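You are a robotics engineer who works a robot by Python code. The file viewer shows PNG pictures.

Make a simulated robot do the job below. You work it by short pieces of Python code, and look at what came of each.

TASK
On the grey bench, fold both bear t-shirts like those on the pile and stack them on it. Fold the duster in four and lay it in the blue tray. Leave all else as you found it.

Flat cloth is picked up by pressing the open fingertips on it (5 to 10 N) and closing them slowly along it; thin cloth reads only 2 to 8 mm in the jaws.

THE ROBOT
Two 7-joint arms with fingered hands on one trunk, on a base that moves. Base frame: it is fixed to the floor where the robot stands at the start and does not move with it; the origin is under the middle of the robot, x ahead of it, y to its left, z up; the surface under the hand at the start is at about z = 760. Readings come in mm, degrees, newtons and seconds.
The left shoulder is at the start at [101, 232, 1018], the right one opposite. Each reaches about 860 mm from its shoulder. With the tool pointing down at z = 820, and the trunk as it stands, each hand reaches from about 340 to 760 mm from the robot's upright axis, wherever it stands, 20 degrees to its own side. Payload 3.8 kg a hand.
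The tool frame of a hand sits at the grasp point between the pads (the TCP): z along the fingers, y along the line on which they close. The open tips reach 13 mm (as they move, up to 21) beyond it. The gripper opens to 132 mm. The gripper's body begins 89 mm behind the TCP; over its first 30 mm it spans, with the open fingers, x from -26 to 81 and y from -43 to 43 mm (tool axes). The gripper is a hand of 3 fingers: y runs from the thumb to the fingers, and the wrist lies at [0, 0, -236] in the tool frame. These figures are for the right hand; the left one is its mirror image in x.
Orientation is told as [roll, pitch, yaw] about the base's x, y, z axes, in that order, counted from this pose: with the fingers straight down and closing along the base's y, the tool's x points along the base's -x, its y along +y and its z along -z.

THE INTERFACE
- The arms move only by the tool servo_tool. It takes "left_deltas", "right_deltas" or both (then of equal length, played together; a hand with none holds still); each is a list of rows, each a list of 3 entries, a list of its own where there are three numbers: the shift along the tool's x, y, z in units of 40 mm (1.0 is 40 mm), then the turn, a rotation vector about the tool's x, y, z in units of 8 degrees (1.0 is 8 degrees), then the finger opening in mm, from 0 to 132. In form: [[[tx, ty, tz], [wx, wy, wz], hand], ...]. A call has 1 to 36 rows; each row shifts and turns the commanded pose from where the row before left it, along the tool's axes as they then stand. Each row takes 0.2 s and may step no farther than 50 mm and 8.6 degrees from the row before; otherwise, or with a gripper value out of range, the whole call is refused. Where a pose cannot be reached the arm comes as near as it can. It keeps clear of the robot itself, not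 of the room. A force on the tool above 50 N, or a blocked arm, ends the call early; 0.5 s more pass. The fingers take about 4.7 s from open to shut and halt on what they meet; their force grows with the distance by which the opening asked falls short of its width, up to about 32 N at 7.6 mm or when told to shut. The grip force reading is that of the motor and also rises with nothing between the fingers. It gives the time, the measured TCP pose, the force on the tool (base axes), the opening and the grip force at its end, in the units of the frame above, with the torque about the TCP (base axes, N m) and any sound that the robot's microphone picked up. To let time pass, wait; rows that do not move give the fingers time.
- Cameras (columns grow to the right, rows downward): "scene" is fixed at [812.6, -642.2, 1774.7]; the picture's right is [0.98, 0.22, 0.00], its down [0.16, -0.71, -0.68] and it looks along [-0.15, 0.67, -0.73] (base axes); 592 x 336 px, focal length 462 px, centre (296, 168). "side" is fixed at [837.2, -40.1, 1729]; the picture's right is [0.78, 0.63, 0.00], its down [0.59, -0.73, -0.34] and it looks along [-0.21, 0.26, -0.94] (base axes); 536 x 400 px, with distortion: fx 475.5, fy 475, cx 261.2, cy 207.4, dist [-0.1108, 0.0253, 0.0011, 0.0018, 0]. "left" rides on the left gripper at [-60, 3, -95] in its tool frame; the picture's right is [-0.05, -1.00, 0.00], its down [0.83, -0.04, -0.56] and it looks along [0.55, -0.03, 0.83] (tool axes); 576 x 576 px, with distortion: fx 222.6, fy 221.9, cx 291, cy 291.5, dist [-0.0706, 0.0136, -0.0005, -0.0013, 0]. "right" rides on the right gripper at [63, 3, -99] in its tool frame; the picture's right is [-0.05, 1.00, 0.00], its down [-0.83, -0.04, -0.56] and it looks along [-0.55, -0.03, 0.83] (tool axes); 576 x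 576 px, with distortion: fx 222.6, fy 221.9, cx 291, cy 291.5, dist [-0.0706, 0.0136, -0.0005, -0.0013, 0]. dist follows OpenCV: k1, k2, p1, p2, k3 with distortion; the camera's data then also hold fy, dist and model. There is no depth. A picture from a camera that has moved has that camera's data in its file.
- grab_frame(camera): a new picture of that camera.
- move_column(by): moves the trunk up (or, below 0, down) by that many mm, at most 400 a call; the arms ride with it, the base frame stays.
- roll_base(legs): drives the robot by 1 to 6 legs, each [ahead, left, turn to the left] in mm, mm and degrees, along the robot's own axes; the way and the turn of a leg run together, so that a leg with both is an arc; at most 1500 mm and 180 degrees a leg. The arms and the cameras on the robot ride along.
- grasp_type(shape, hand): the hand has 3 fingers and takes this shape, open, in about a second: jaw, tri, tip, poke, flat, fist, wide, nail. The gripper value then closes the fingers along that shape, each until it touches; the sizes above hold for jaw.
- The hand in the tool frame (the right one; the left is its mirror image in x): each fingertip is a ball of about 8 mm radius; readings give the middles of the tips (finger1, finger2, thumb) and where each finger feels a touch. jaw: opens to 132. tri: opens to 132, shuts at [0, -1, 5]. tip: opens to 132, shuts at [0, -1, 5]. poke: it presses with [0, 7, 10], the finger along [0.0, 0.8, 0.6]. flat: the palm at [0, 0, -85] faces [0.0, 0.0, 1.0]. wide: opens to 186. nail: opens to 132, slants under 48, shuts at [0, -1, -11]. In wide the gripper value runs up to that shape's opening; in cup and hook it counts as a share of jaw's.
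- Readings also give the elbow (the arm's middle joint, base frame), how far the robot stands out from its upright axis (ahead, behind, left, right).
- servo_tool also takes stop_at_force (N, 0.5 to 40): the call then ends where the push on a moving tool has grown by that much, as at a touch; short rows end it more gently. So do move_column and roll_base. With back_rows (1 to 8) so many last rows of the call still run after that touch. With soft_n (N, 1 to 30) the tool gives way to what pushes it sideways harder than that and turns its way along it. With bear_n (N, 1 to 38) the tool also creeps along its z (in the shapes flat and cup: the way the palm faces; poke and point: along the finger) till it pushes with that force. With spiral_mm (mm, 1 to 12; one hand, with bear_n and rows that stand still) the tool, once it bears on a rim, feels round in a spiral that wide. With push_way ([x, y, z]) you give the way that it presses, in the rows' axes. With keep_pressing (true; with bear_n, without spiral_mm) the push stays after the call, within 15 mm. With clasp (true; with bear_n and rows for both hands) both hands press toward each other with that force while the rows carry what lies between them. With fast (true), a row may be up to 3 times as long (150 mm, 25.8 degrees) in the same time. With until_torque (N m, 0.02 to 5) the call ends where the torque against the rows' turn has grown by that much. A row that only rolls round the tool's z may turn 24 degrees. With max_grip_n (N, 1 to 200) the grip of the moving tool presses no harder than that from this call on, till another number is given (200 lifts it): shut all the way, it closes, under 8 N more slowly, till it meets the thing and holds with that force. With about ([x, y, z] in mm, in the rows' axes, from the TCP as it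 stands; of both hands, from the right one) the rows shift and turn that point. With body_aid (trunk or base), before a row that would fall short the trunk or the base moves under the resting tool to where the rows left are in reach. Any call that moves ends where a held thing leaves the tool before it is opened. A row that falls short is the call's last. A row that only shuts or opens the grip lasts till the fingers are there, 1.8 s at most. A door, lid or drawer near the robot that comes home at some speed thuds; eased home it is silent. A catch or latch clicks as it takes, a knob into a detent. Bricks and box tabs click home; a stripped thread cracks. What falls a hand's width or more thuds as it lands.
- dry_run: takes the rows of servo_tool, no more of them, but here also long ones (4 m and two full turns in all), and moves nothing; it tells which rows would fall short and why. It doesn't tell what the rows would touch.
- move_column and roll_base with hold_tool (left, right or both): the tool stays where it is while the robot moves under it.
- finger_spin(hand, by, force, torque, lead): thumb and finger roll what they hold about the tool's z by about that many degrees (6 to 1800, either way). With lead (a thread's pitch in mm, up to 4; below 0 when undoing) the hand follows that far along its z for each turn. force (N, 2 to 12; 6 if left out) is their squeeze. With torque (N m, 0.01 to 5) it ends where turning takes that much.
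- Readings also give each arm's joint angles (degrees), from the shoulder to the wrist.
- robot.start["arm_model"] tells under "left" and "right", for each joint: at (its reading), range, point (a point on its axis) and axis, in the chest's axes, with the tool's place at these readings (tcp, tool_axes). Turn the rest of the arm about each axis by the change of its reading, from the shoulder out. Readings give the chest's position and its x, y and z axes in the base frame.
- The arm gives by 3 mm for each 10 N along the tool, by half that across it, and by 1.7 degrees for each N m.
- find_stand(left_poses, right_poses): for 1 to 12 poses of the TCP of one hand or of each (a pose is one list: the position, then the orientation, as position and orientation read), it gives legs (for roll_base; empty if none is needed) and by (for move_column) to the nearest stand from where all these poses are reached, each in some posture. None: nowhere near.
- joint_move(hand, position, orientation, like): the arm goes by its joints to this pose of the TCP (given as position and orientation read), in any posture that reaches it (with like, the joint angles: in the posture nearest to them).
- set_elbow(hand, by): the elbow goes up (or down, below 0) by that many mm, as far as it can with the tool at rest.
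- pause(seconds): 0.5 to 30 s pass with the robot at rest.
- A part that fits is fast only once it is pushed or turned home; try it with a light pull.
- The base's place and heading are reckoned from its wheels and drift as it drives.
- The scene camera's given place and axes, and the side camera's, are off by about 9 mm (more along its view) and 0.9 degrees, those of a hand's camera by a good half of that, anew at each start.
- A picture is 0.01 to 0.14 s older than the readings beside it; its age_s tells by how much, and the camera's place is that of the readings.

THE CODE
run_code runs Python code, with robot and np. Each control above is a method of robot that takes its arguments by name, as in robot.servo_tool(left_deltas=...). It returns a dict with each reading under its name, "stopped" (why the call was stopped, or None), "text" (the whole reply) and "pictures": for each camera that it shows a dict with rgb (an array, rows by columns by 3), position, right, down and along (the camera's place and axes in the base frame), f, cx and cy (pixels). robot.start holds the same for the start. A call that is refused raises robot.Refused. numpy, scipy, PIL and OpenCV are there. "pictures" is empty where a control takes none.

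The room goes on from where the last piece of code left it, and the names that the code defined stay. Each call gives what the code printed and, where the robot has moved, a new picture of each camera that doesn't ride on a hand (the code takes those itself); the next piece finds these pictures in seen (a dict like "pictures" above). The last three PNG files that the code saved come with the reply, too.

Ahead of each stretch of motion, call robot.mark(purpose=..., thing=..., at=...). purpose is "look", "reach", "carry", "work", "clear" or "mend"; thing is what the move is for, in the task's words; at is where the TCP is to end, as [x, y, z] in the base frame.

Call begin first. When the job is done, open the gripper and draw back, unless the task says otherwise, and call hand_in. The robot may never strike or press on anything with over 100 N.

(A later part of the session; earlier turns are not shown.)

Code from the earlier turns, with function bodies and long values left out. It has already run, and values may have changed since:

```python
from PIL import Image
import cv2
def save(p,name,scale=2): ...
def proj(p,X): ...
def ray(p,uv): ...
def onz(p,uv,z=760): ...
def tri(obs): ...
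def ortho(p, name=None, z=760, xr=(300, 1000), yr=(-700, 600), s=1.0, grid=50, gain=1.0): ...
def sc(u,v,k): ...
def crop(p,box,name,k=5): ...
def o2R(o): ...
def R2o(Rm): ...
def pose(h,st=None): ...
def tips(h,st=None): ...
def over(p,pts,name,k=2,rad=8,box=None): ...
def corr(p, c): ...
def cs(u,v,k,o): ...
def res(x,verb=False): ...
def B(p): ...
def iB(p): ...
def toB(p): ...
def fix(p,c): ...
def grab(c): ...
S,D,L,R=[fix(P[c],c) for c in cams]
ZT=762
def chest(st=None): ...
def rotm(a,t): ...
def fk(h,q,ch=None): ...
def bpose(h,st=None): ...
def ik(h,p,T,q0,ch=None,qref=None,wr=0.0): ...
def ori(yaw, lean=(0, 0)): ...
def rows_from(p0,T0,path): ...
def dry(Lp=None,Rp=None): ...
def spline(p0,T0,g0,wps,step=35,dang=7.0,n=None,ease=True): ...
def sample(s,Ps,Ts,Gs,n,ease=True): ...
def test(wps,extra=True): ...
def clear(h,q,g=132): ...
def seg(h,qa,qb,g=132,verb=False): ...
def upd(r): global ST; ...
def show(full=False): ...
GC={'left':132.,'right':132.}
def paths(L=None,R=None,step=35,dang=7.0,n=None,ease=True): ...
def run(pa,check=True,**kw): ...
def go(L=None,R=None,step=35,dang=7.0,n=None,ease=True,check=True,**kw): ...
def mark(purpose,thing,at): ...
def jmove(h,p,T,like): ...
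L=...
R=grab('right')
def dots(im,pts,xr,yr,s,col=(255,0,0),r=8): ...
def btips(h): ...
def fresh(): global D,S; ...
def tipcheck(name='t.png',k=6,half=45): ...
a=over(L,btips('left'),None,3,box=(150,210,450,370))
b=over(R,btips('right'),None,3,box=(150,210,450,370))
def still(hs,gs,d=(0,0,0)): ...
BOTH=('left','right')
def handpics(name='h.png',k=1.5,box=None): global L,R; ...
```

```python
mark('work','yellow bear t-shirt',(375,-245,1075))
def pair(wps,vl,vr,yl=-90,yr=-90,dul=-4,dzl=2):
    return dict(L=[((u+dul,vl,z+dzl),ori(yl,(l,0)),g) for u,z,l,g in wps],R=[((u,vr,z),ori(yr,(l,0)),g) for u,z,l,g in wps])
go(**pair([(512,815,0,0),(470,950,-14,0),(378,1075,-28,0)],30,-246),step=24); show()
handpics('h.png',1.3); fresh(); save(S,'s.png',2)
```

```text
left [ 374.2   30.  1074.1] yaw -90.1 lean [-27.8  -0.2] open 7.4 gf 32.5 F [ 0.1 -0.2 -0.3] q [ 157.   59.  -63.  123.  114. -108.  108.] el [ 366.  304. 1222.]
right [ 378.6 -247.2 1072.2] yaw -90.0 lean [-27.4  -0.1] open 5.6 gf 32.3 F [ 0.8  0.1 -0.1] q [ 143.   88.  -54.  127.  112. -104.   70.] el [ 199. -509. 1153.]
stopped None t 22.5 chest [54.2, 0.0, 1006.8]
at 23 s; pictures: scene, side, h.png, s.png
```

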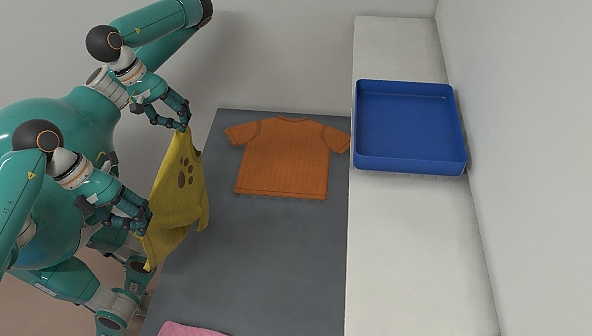

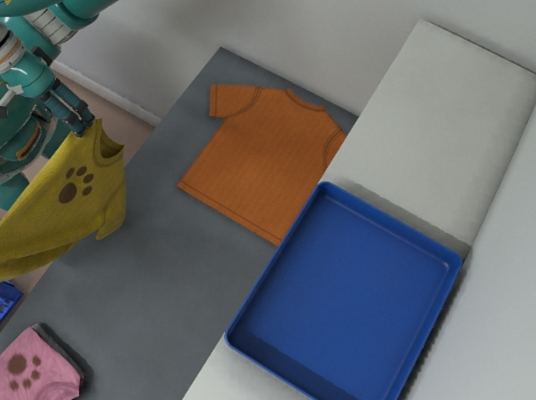

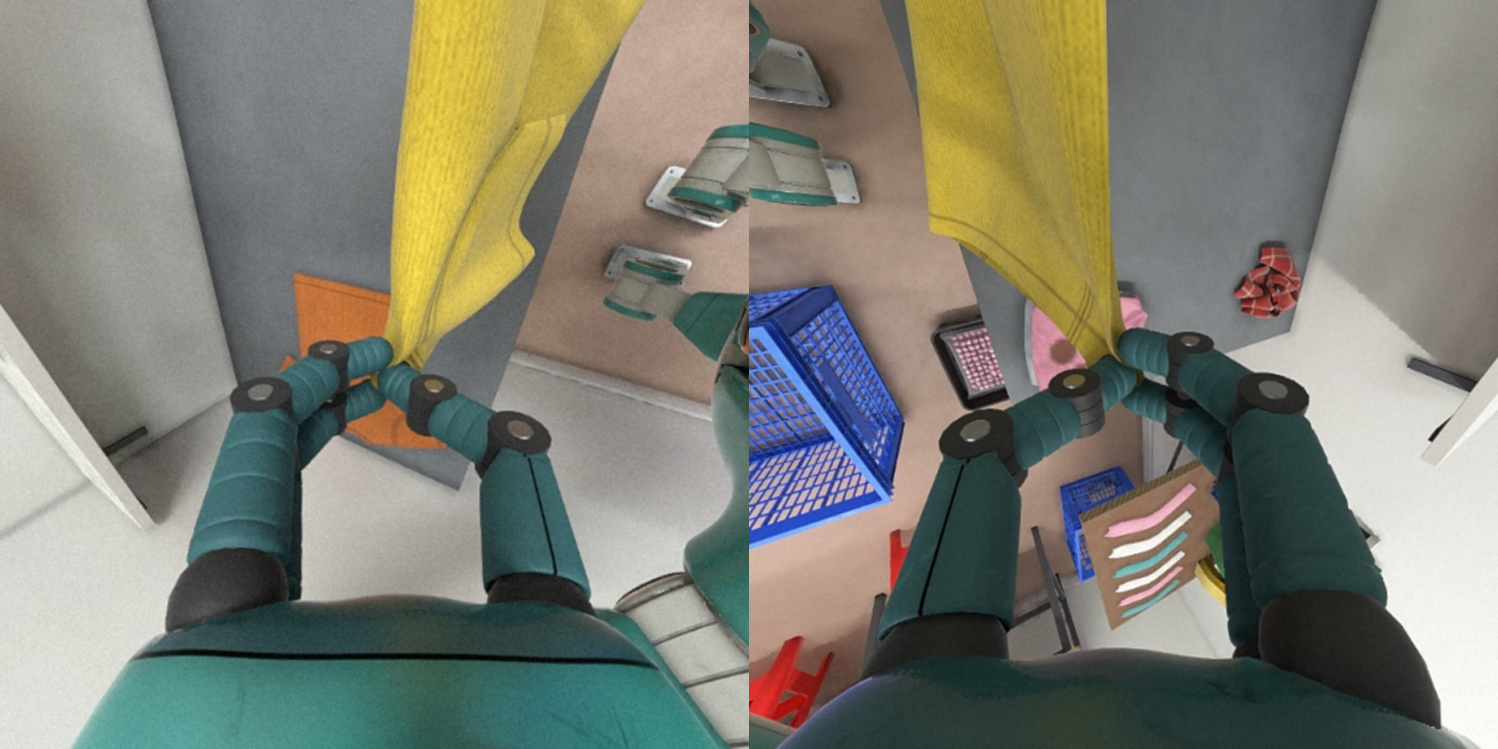

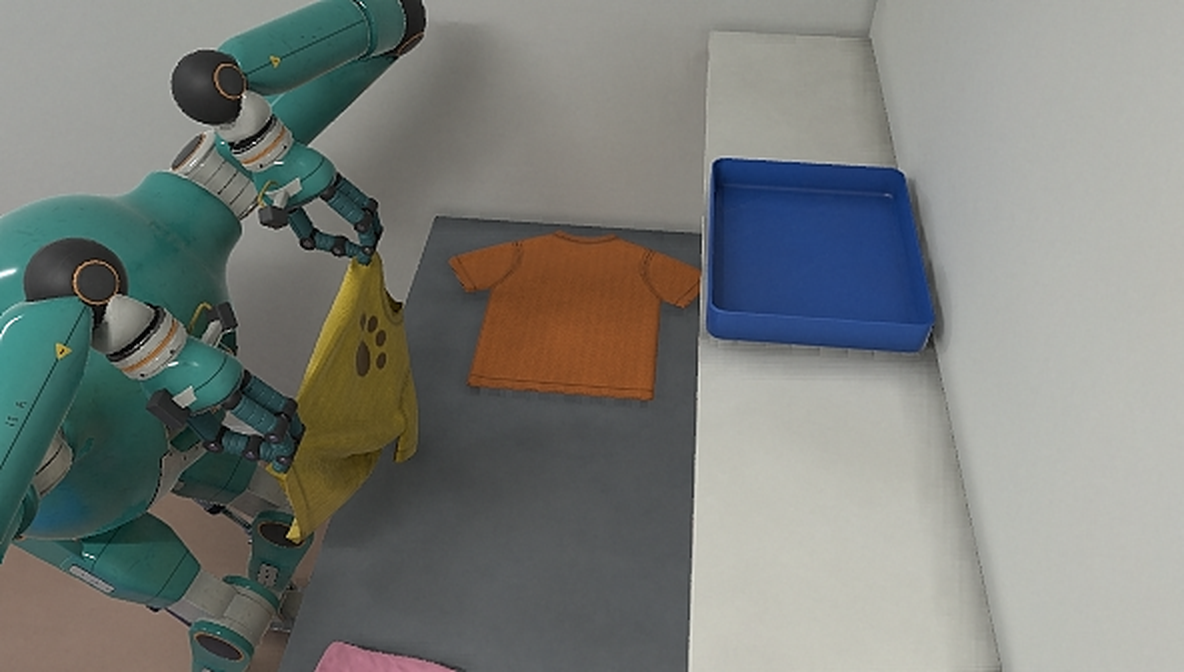

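```python
R2=R;L2=L
def zoom(p,box,k):
    im=np.asarray(p['rgb']).astype(np.uint8)[box[1]:box[3],box[0]:box[2]]
    return cv2.resize(im,None,fx=k,fy=k,interpolation=cv2.INTER_CUBIC)
a=zoom(S,(120,110,240,290),5); b=zoom(D,(0,110,150,290),5)
Image.fromarray(np.hstack([a,b])).save('z.png')
print(tri([(S,(199.5,230.5)),(D,(97,239))]))
```

```text
(array([418.68071606, -86.1266988 , 842.82942361]), [array([-0.4, -0.2]), array([0.4, 0.4])])
at 23 s; pictures: z.png
```

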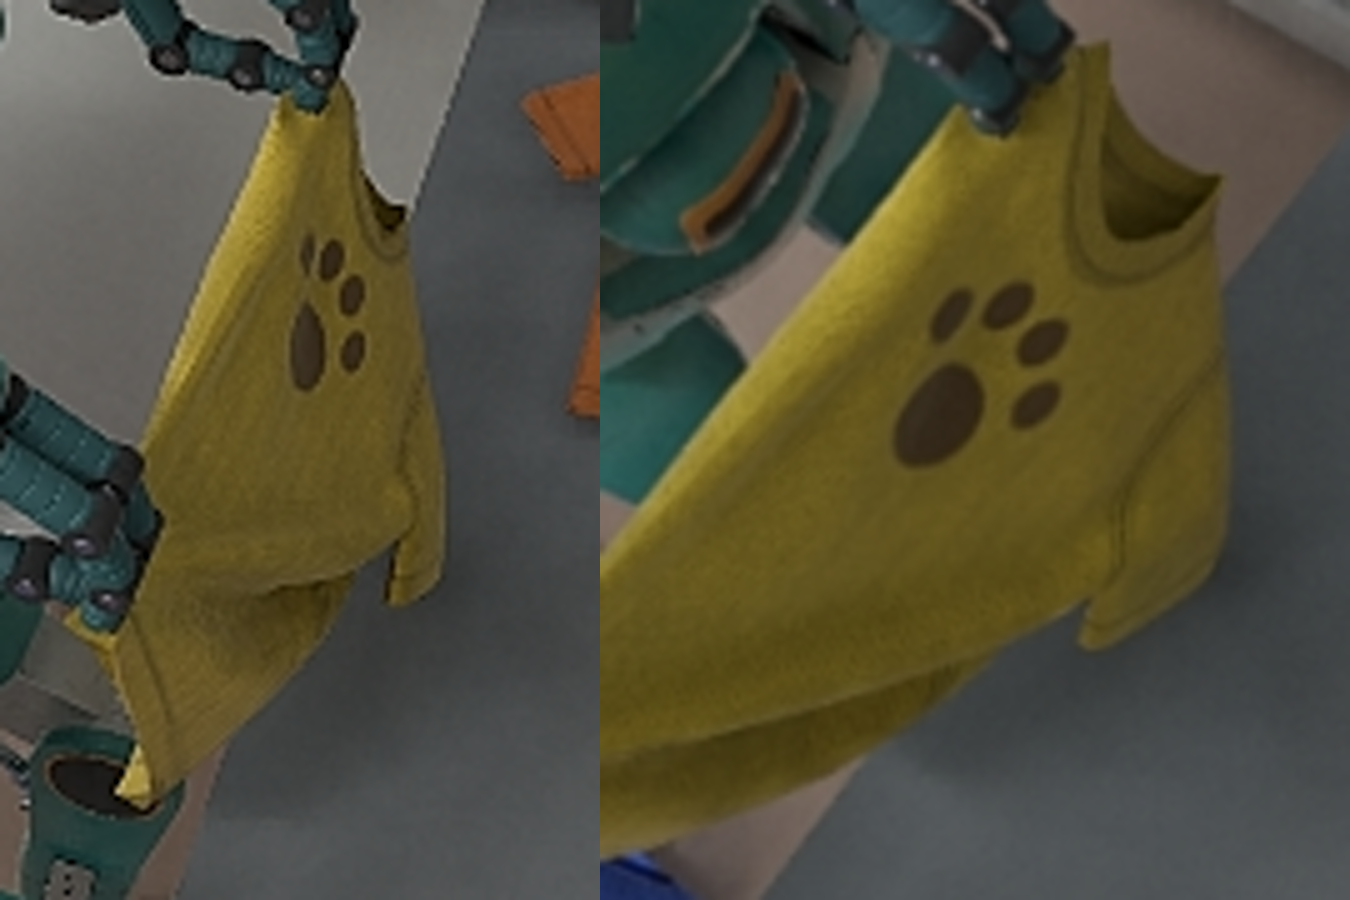

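```python
def onax(p,uv,ax,val):
    d=ray(p,uv); return p['position']+d*(val-p['position'][ax])/d[ax]
print('low hem',onax(S,(149.5,271.5),1,-265),onax(S,(143,268.5),1,-265),'flap corner',onax(S,(133,233),1,-265))
print('armpit',tri([(S,(200,217.5)),(D,(98,229.5))]))
print('collar far',tri([(S,(200.7,151)),(D,(124,145))]))
print('paw',tri([(S,(181.3,179)),(D,(67.5,192.5))]))
print('R corner',tri([(R,sc(930-749,232,1.3)),(S,(143,268.5))]),tri([(R,sc(930-749,232,1.3)),(S,(133,233))]))
a=zoom(R,(80,0,360,320),3); b=zoom(L,(250,0,530,320),3)
Image.fromarray(np.hstack([b,a])).save('z.png')
```

```text
low hem [ 376.66088862 -265.          942.67563636] [ 365.51157305 -265.          952.29028569] flap corner [ 377.71772677 -265.         1075.99209245]
armpit (array([422.53653372, -71.78703378, 875.75850022]), [array([0., 0.]), array([-0., -0.])])
collar far (array([398.37536918,  77.99954493, 951.90382212]), [array([-0.2, -0.1]), array([0.2, 0.2])])
paw (array([393.74595832, -57.16248053, 995.71703727]), [array([-0.4, -0.2]), array([0.4, 0.4])])
R corner (array([ 309.19135225, -199.1435382 ,  832.40409465]), [array([ 2.6, -2.2]), array([-1.7,  0.5])]) (array([ 320.24742599, -192.62052901,  965.58373142]), [array([ 2.5, -2.1]), array([-1.1,  0.3])])
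at 23 s; pictures: z.png
```

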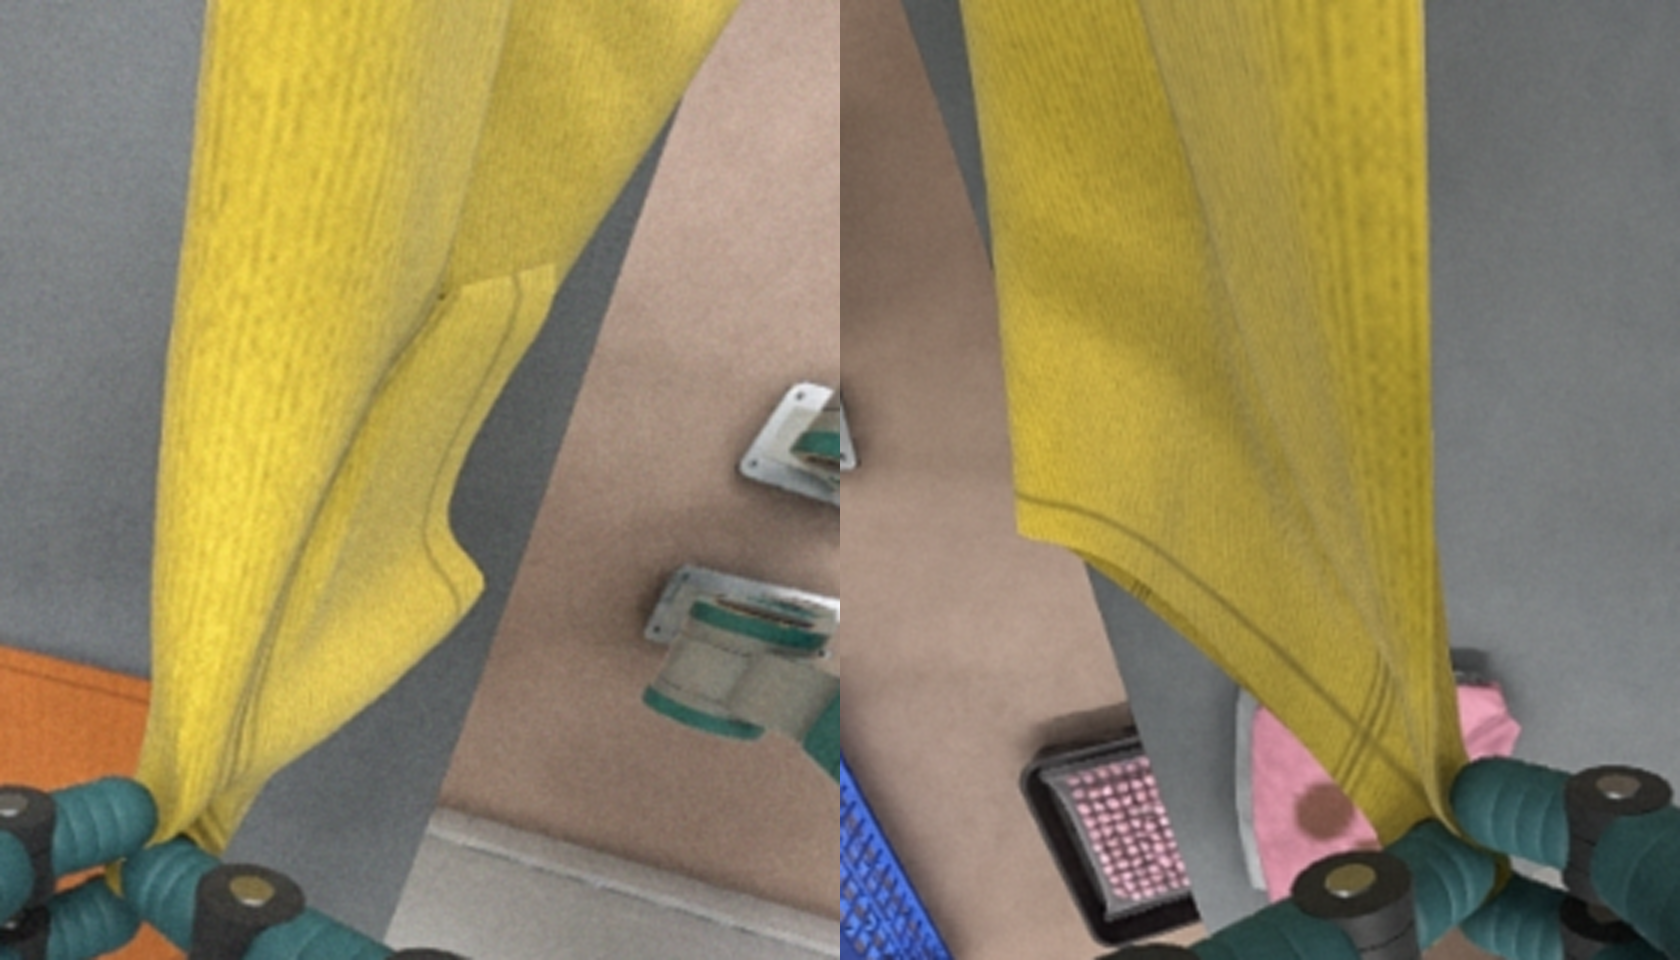

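```python
mark('work','yellow bear t-shirt',(650,-246,785))
go(**pair([(352,1060,-24,0),(440,965,-14,0),(560,850,-4,0),(650,785,5,0)],30,-246),step=22); show()
handpics('h.png',1.3); fresh(); 
def tops(name='o1.png',xr=(300,850),yr=(-330,200),s=1.5,z=None,grid=50):
    z=z or ZT+3
    Image.fromarray(np.hstack([ortho(S,None,z=z,xr=xr,yr=yr,s=s,grid=grid,gain=1.3),ortho(D,None,z=z,xr=xr,yr=yr,s=s,grid=grid,gain=1.3)])).save(name)
tops()
```

```text
left [645.7  28.6 787. ] yaw -90.1 lean [5.1 0.2] open 7.4 gf 32.5 F [-0.4 -0.6  0. ] q [120.  42. -78.  58.  98. -92.  50.] el [ 452.  237. 1025.]
right [ 652.3 -245.8  786.7] yaw -89.9 lean [4.6 0.1] open 5.3 gf 32.6 F [ 0.   0.9 -0.2] q [119.  40. -76.  43.  94. -95.  22.] el [ 385. -332. 1019.]
stopped None t 28.4 chest [54.1, 0.0, 1006.5]
at 28 s; pictures: scene, side, h.png, o1.png
```

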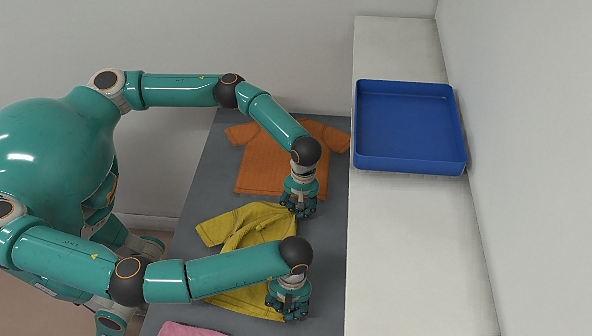

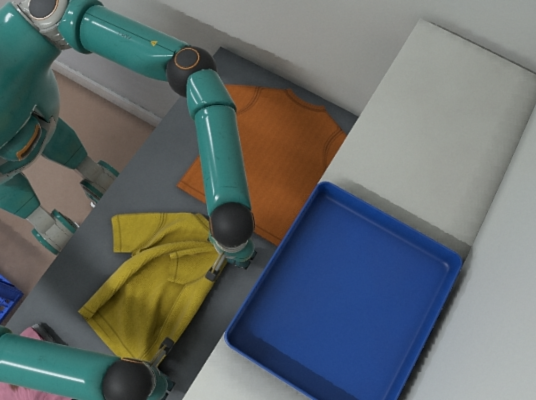

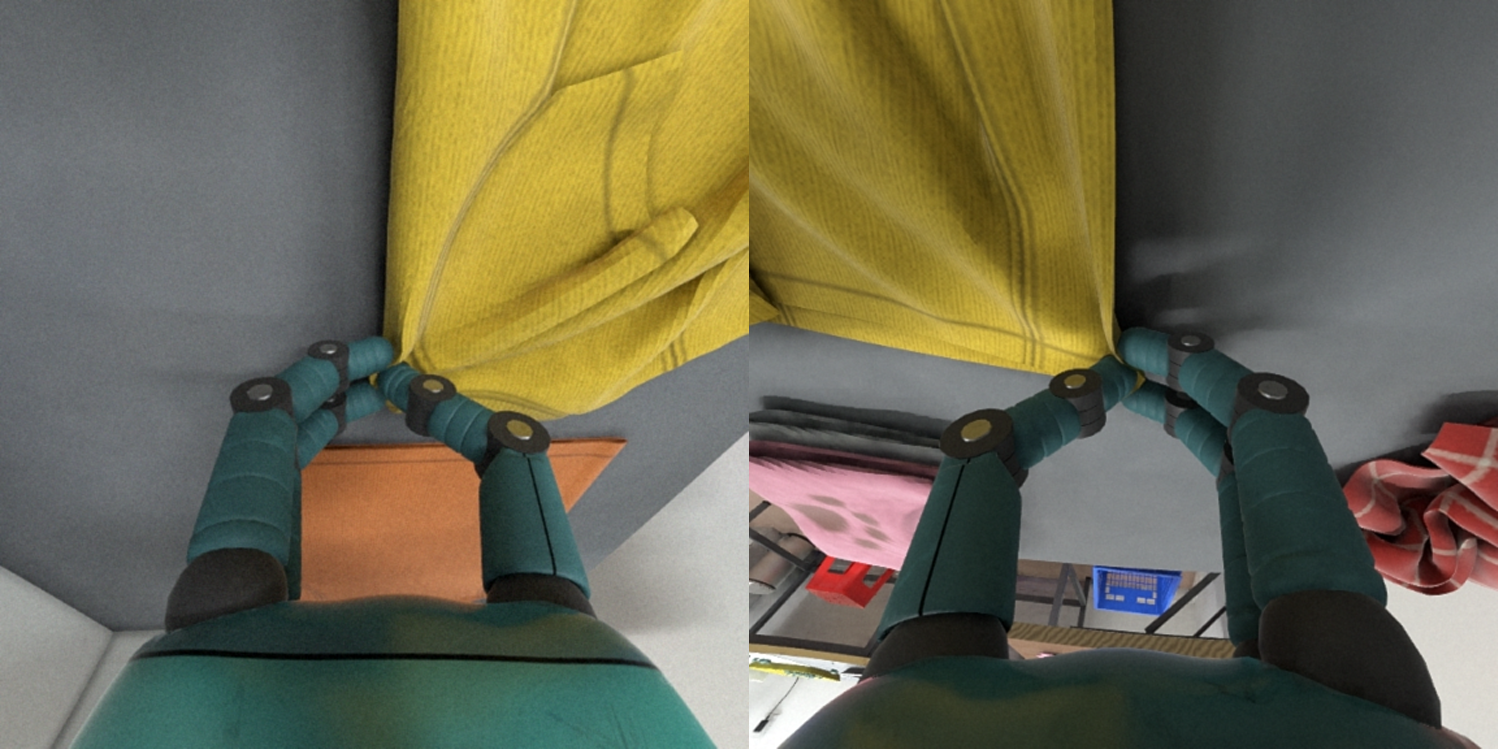

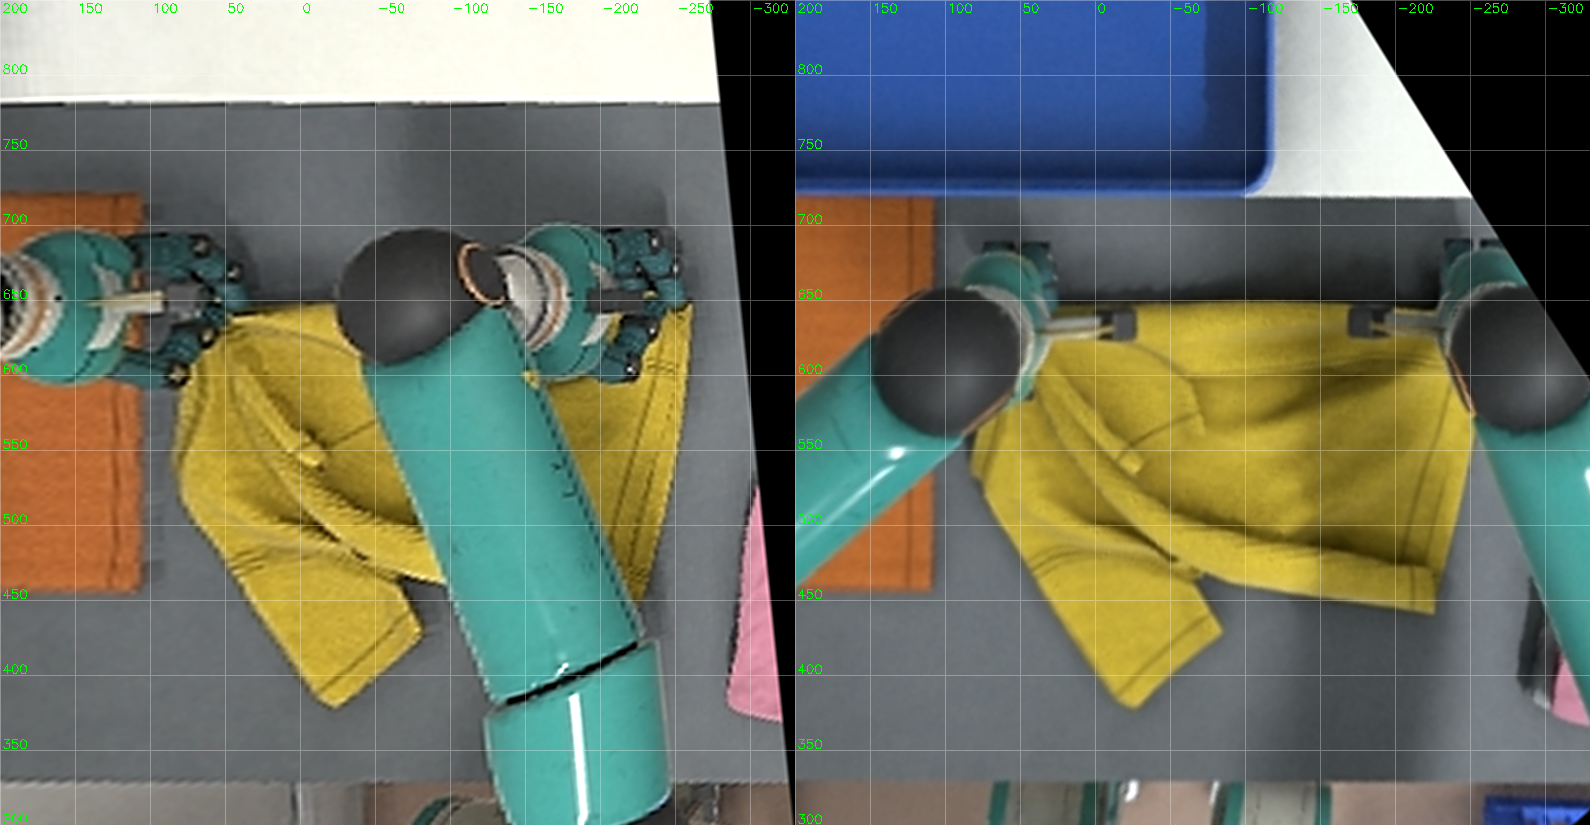

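```python
mark('mend','yellow bear t-shirt',(603,-228,835))
def open_rows(hs,g,n=3,dz=0.):
    r=upd(robot.servo_tool(**still(hs,[g]*n,(0,0,dz))))
    for h in hs: GC[h]=g
r=upd(robot.servo_tool(**still(BOTH,[30]))); GC.update(left=30,right=30)
go(L=[((644,28,820),ori(-90,(3,0)),36),((565,-30,840),ori(-90),34)],R=[((650,-246,820),ori(-90,(3,0)),36),((603,-228,840),ori(-90),34)],step=25); show()
handpics('h.png',1.5); fresh(); tops()
```

```text
left [564.5 -30.2 840.4] yaw -90.0 lean [-0. -0.] open 33.8 gf 0.0 F [0.2 0.1 0.2] q [126.  45. -78.  82.  99. -91.  72.] el [ 448.  245. 1065.]
right [ 602.6 -227.7  840.4] yaw -90.0 lean [0.4 0. ] open 34.2 gf 0.0 F [ 0.5 -0.1  0.2] q [121.  53. -75.  72.  96. -95.  40.] el [ 357. -394. 1051.]
stopped None t 31.6 chest [54.2, -0.1, 1006.6]
at 32 s; pictures: scene, side, h.png, o1.png
```

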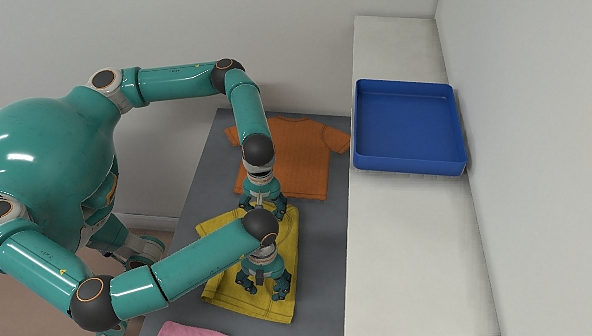

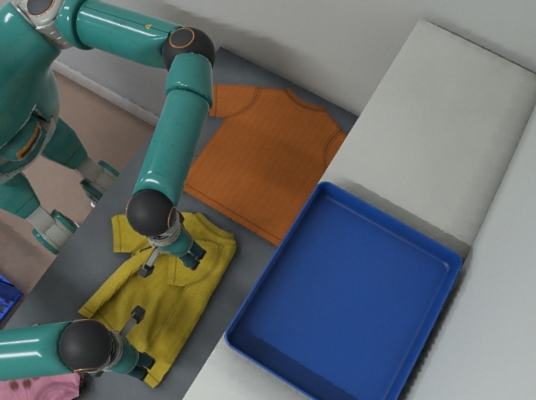

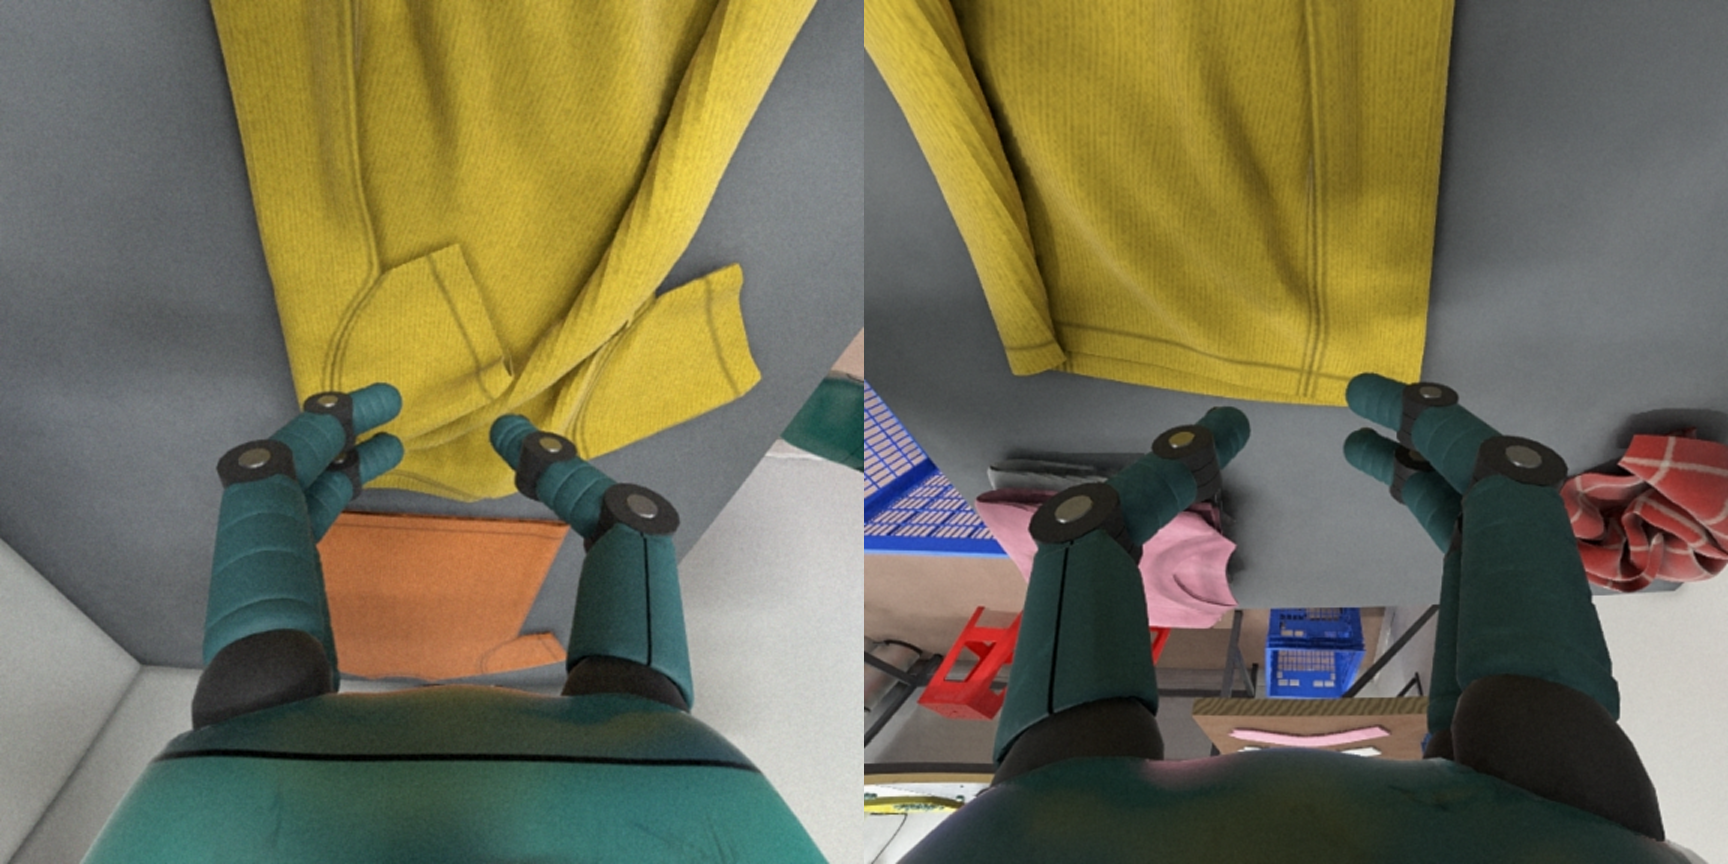

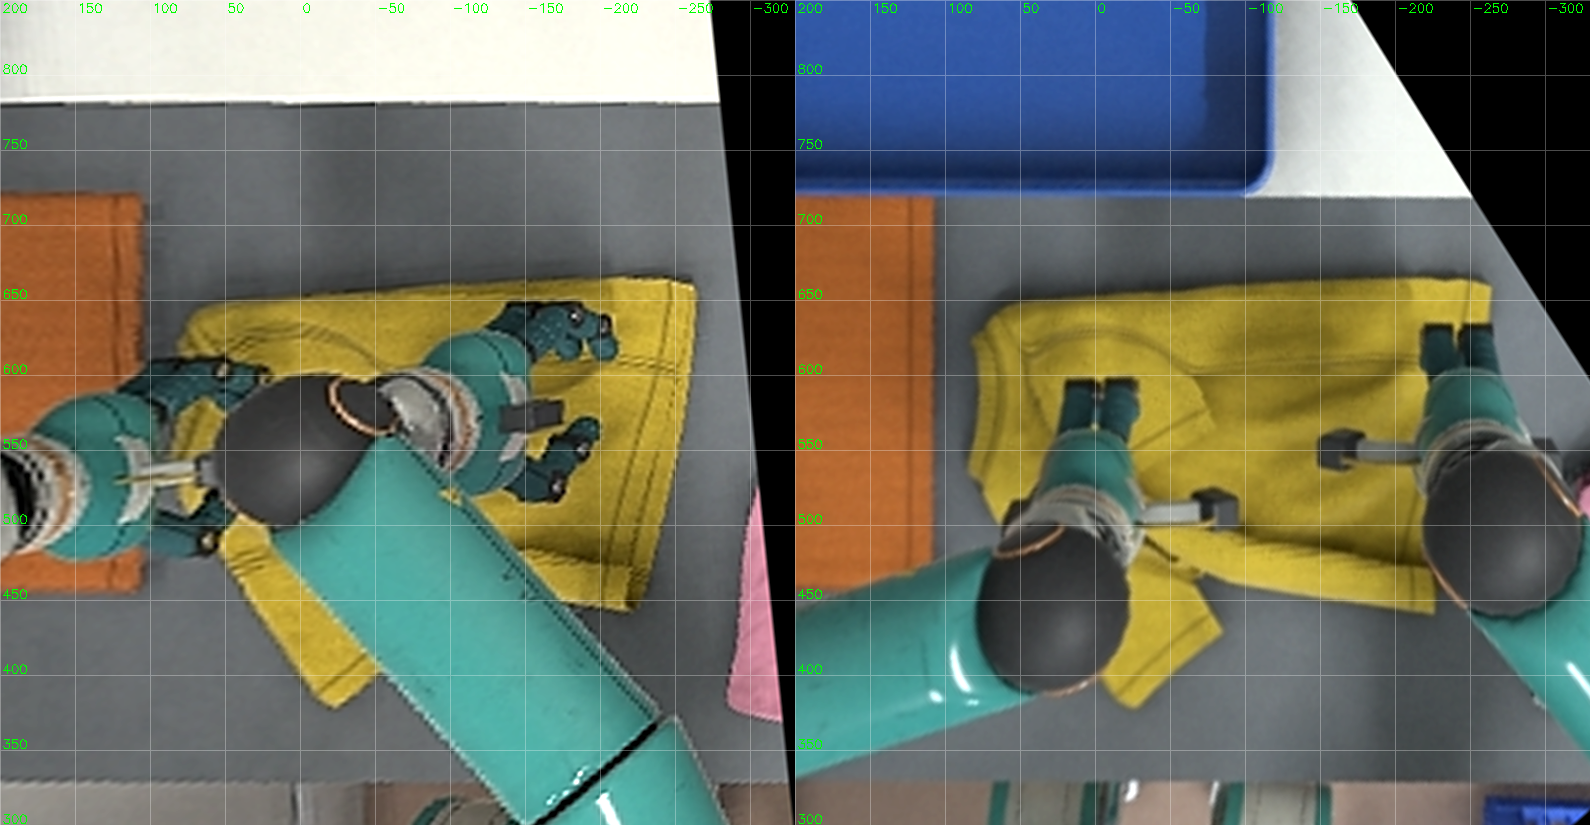

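```python
def under(name='o2.png',z=None,half=(140,110),s=2.6,hs=BOTH,extra={}):
    z=z or ZT+8; ims=[]
    for h in hs:
        p=L if h=='left' else R; c=bpose(h)[0]
        xr=(int(c[0])-half[0],int(c[0])+half[0]);yr=(int(c[1])-half[1],int(c[1])+half[1])
        im=dots(ortho(p,None,z=z,xr=xr,yr=yr,s=s,grid=25),btips(h),xr,yr,s)
        if h in extra: dots(im,extra[h],xr,yr,s,(0,0,255))
        ims.append(im)
    Image.fromarray(np.hstack(ims)).save(name)
under(half=(180,130),s=2.6)
```

```text
at 32 s; pictures: o2.png
```

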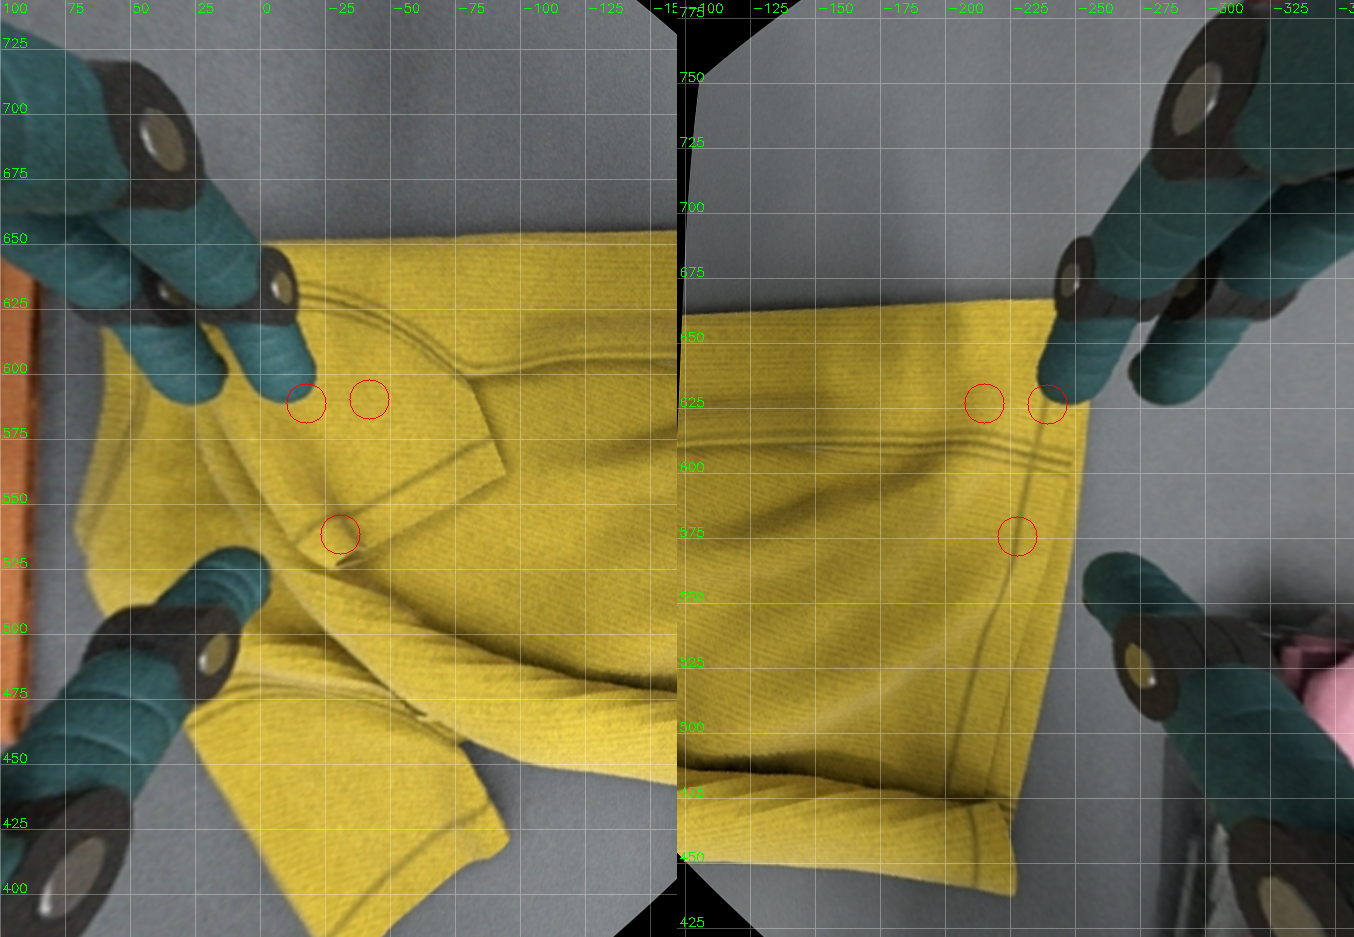

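```python
def pinch(hs,w,f=7,press=5):
    gs=[w]*press+list(np.arange(w-4,11,-4))+[0,0]
    r=upd(robot.servo_tool(**still(hs,gs),bear_n=f))
    for h in hs: GC[h]=0
    return r
mark('mend','yellow bear t-shirt',(609,-229,778))
go(L=[((568,-35,788),ori(-90),34)],R=[((609,-229,786),ori(-90),34)],step=20)
pinch(BOTH,34); show(); handpics('h.png',1.3)
```

```text
left [568.8 -34.9 776.9] yaw -89.9 lean [-0.2  0.2] open 7.3 gf 32.2 F [1.7 0.2 7.1] q [120.  42. -80.  82.  94. -86.  73.] el [ 451.  241. 1030.]
right [ 610.2 -228.6  772.8] yaw -90.0 lean [-0.5 -0.1] open 7.6 gf 31.9 F [ 2.7 -0.2  6.5] q [116.  52. -77.  72.  93. -87.  39.] el [ 359. -394. 1021.]
stopped None t 37.9 chest [53.7, 0.2, 1007.4]
at 38 s; pictures: scene, side, h.png
```

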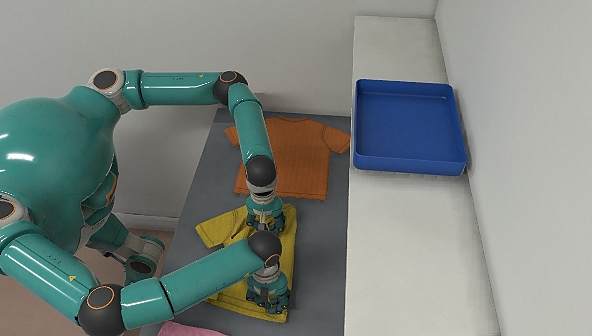

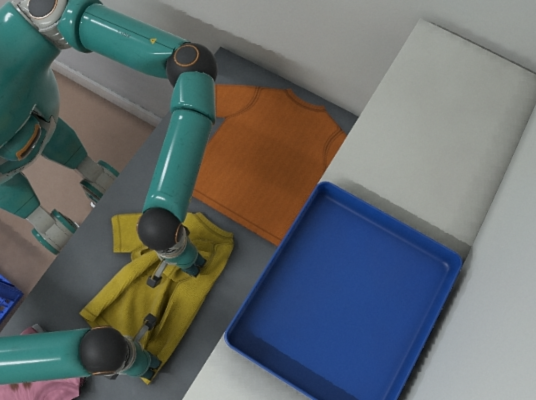

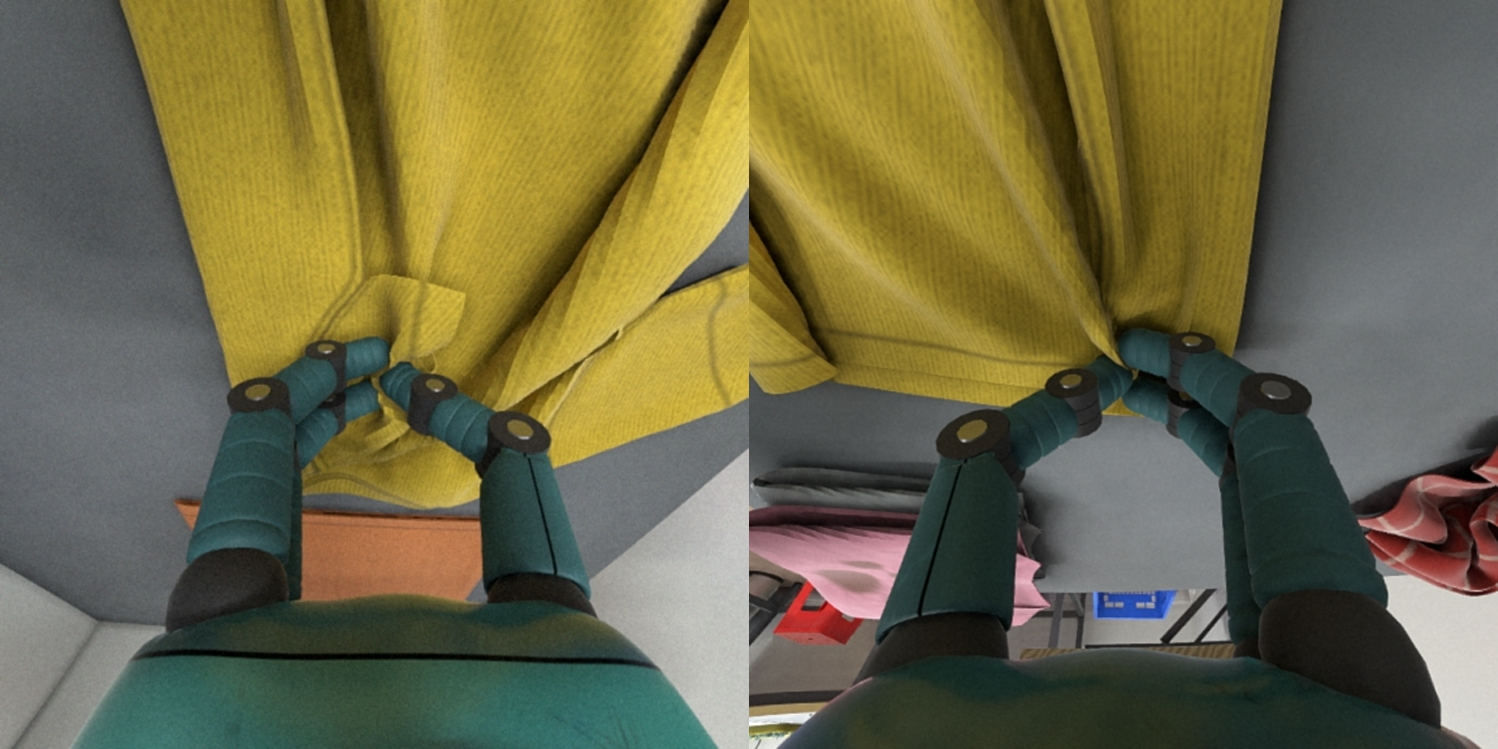

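```python
mark('mend','yellow bear t-shirt',(715,-234,792))
go(L=[((580,-33,810),ori(-90,(-2,0)),0),((650,-28,835),ori(-90,(-10,0)),0),((730,-24,800),ori(-90,(-18,0)),0)],
   R=[((615,-229,795),ori(-90,(-2,0)),0),((662,-232,810),ori(-90,(-9,0)),0),((715,-234,792),ori(-90,(-16,0)),0)],step=16); show()
handpics('h.png',1.3); fresh(); tops()
```

```text
left [729.5 -24.  796.5] yaw -90.0 lean [-17.8   0. ] open 5.4 gf 32.0 F [-0.4 -1.4  0. ] q [123.  34. -81.  53.  82. -77.  54.] el [ 451.  192. 1030.]
right [ 714.2 -233.8  786.9] yaw -90.0 lean [-15.7  -0. ] open 6.2 gf 31.8 F [0.3 1.2 0.4] q [117.  44. -75.  55.  83. -76.  31.] el [ 377. -355. 1015.]
stopped None t 41.6 chest [54.1, 0.0, 1007.6]
at 42 s; pictures: scene, side, h.png, o1.png
```

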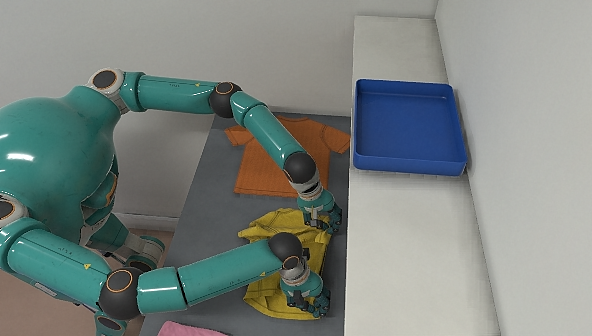

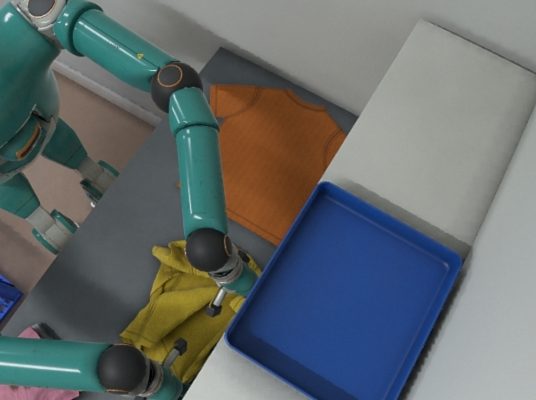

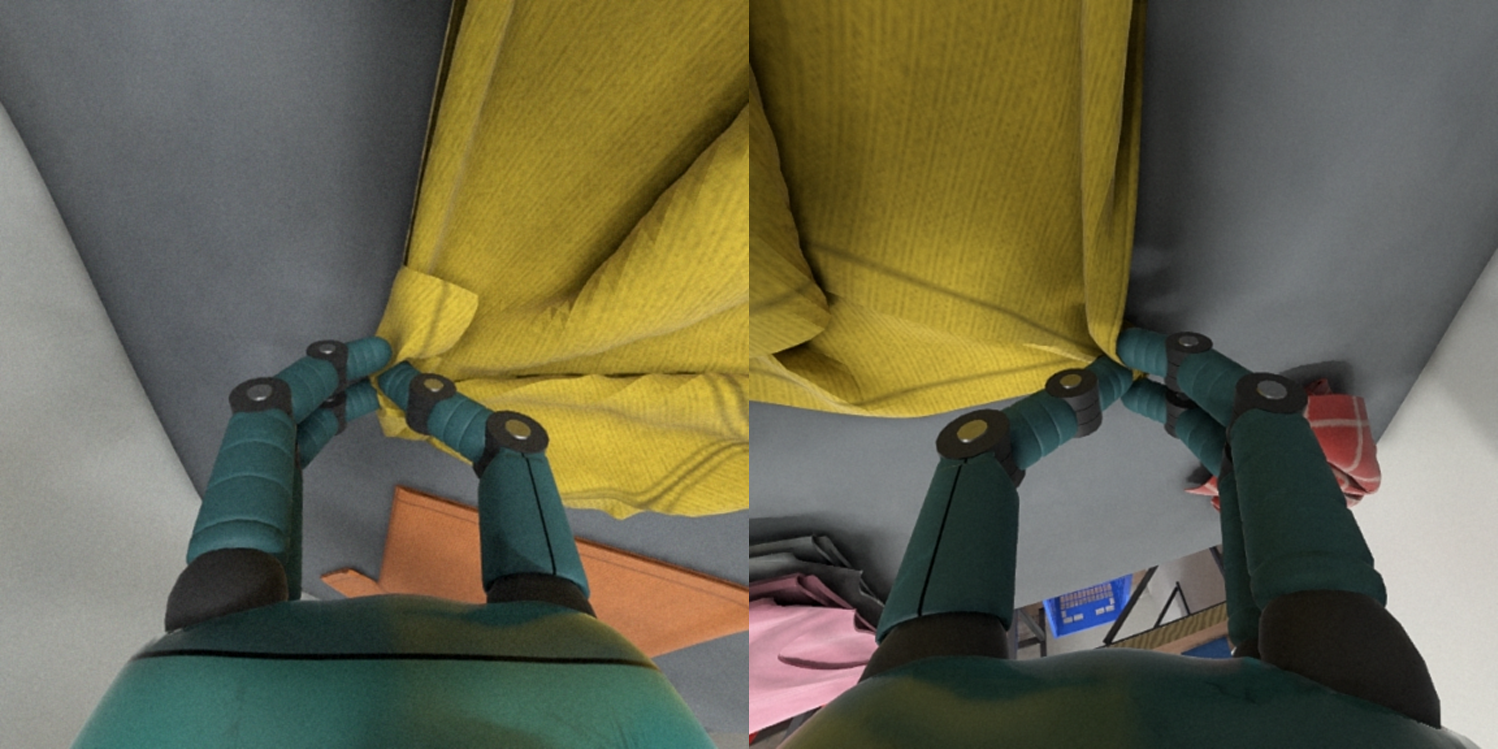

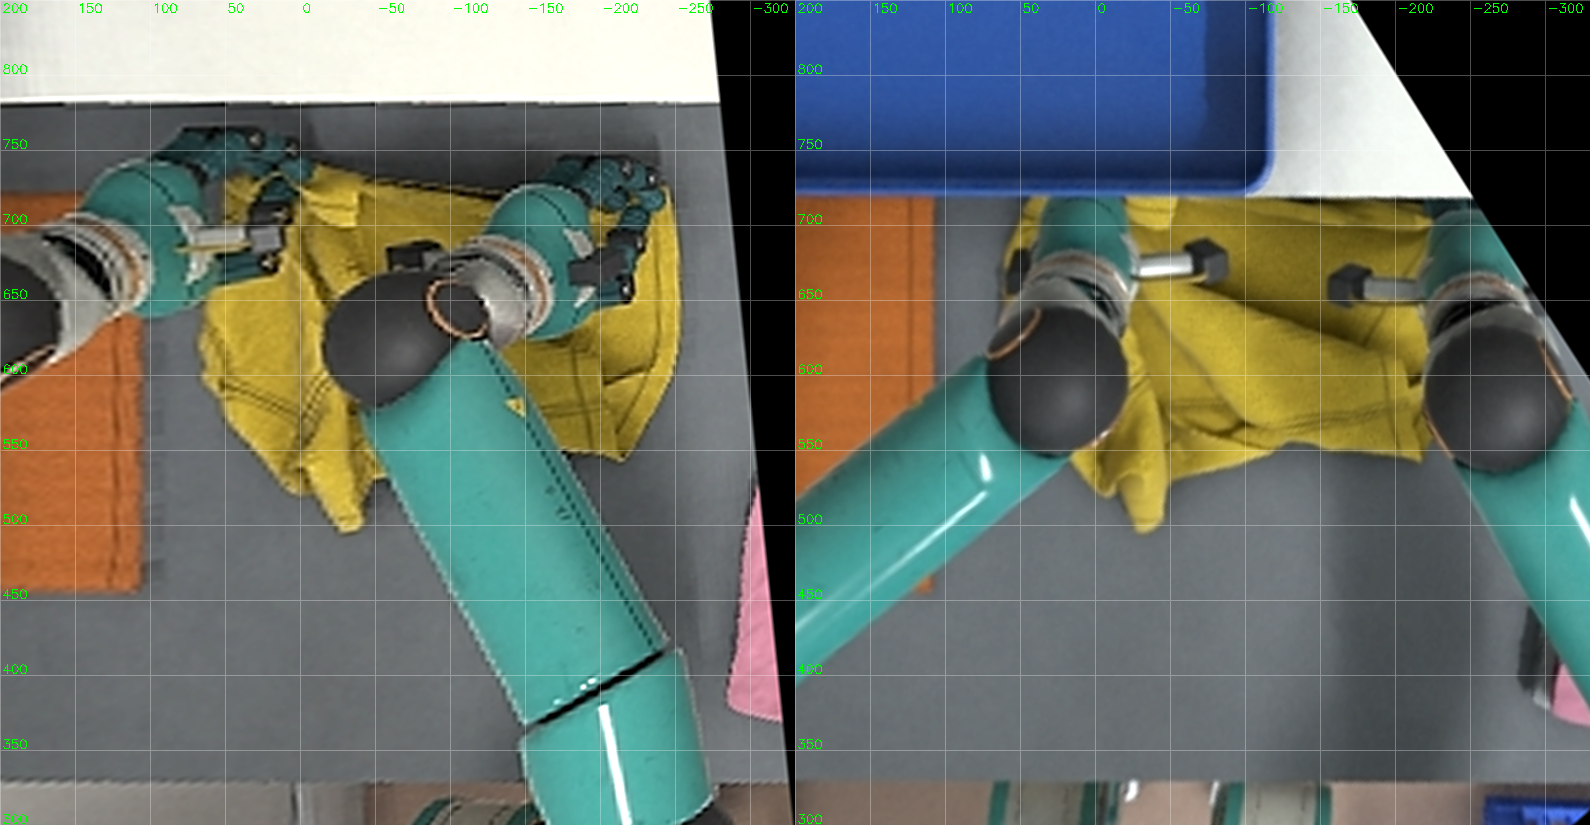

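```python
mark('mend','yellow bear t-shirt',(560,-215,870))
r=upd(robot.servo_tool(**still(BOTH,[30]))); GC.update(left=30,right=30)
go(L=[((722,-24,835),ori(-90,(-16,0)),34),((530,-20,875),ori(-90),34)],R=[((708,-234,828),ori(-90,(-14,0)),34),((555,-215,875),ori(-90),34)],step=30); show()
handpics('h.png',1.5); fresh(); tops(); under(half=(190,140),s=2.4)
```

```text
left [530.5 -19.9 874.4] yaw -90.3 lean [ 0.1 -0.2] open 33.1 gf 0.1 F [0.1 0.1 0.2] q [128.  48. -75.  91. 102. -95.  78.] el [ 443.  264. 1080.]
right [ 555.2 -215.7  875.3] yaw -89.9 lean [-0.1  0.1] open 33.1 gf 0.1 F [0.7 0.1 0.3] q [124.  59. -73.  86. 100. -97.  49.] el [ 339. -419. 1071.]
stopped None t 45.9 chest [54.8, -0.1, 1005.8]
at 46 s; pictures: scene, side, h.png, o1.png, o2.png
```

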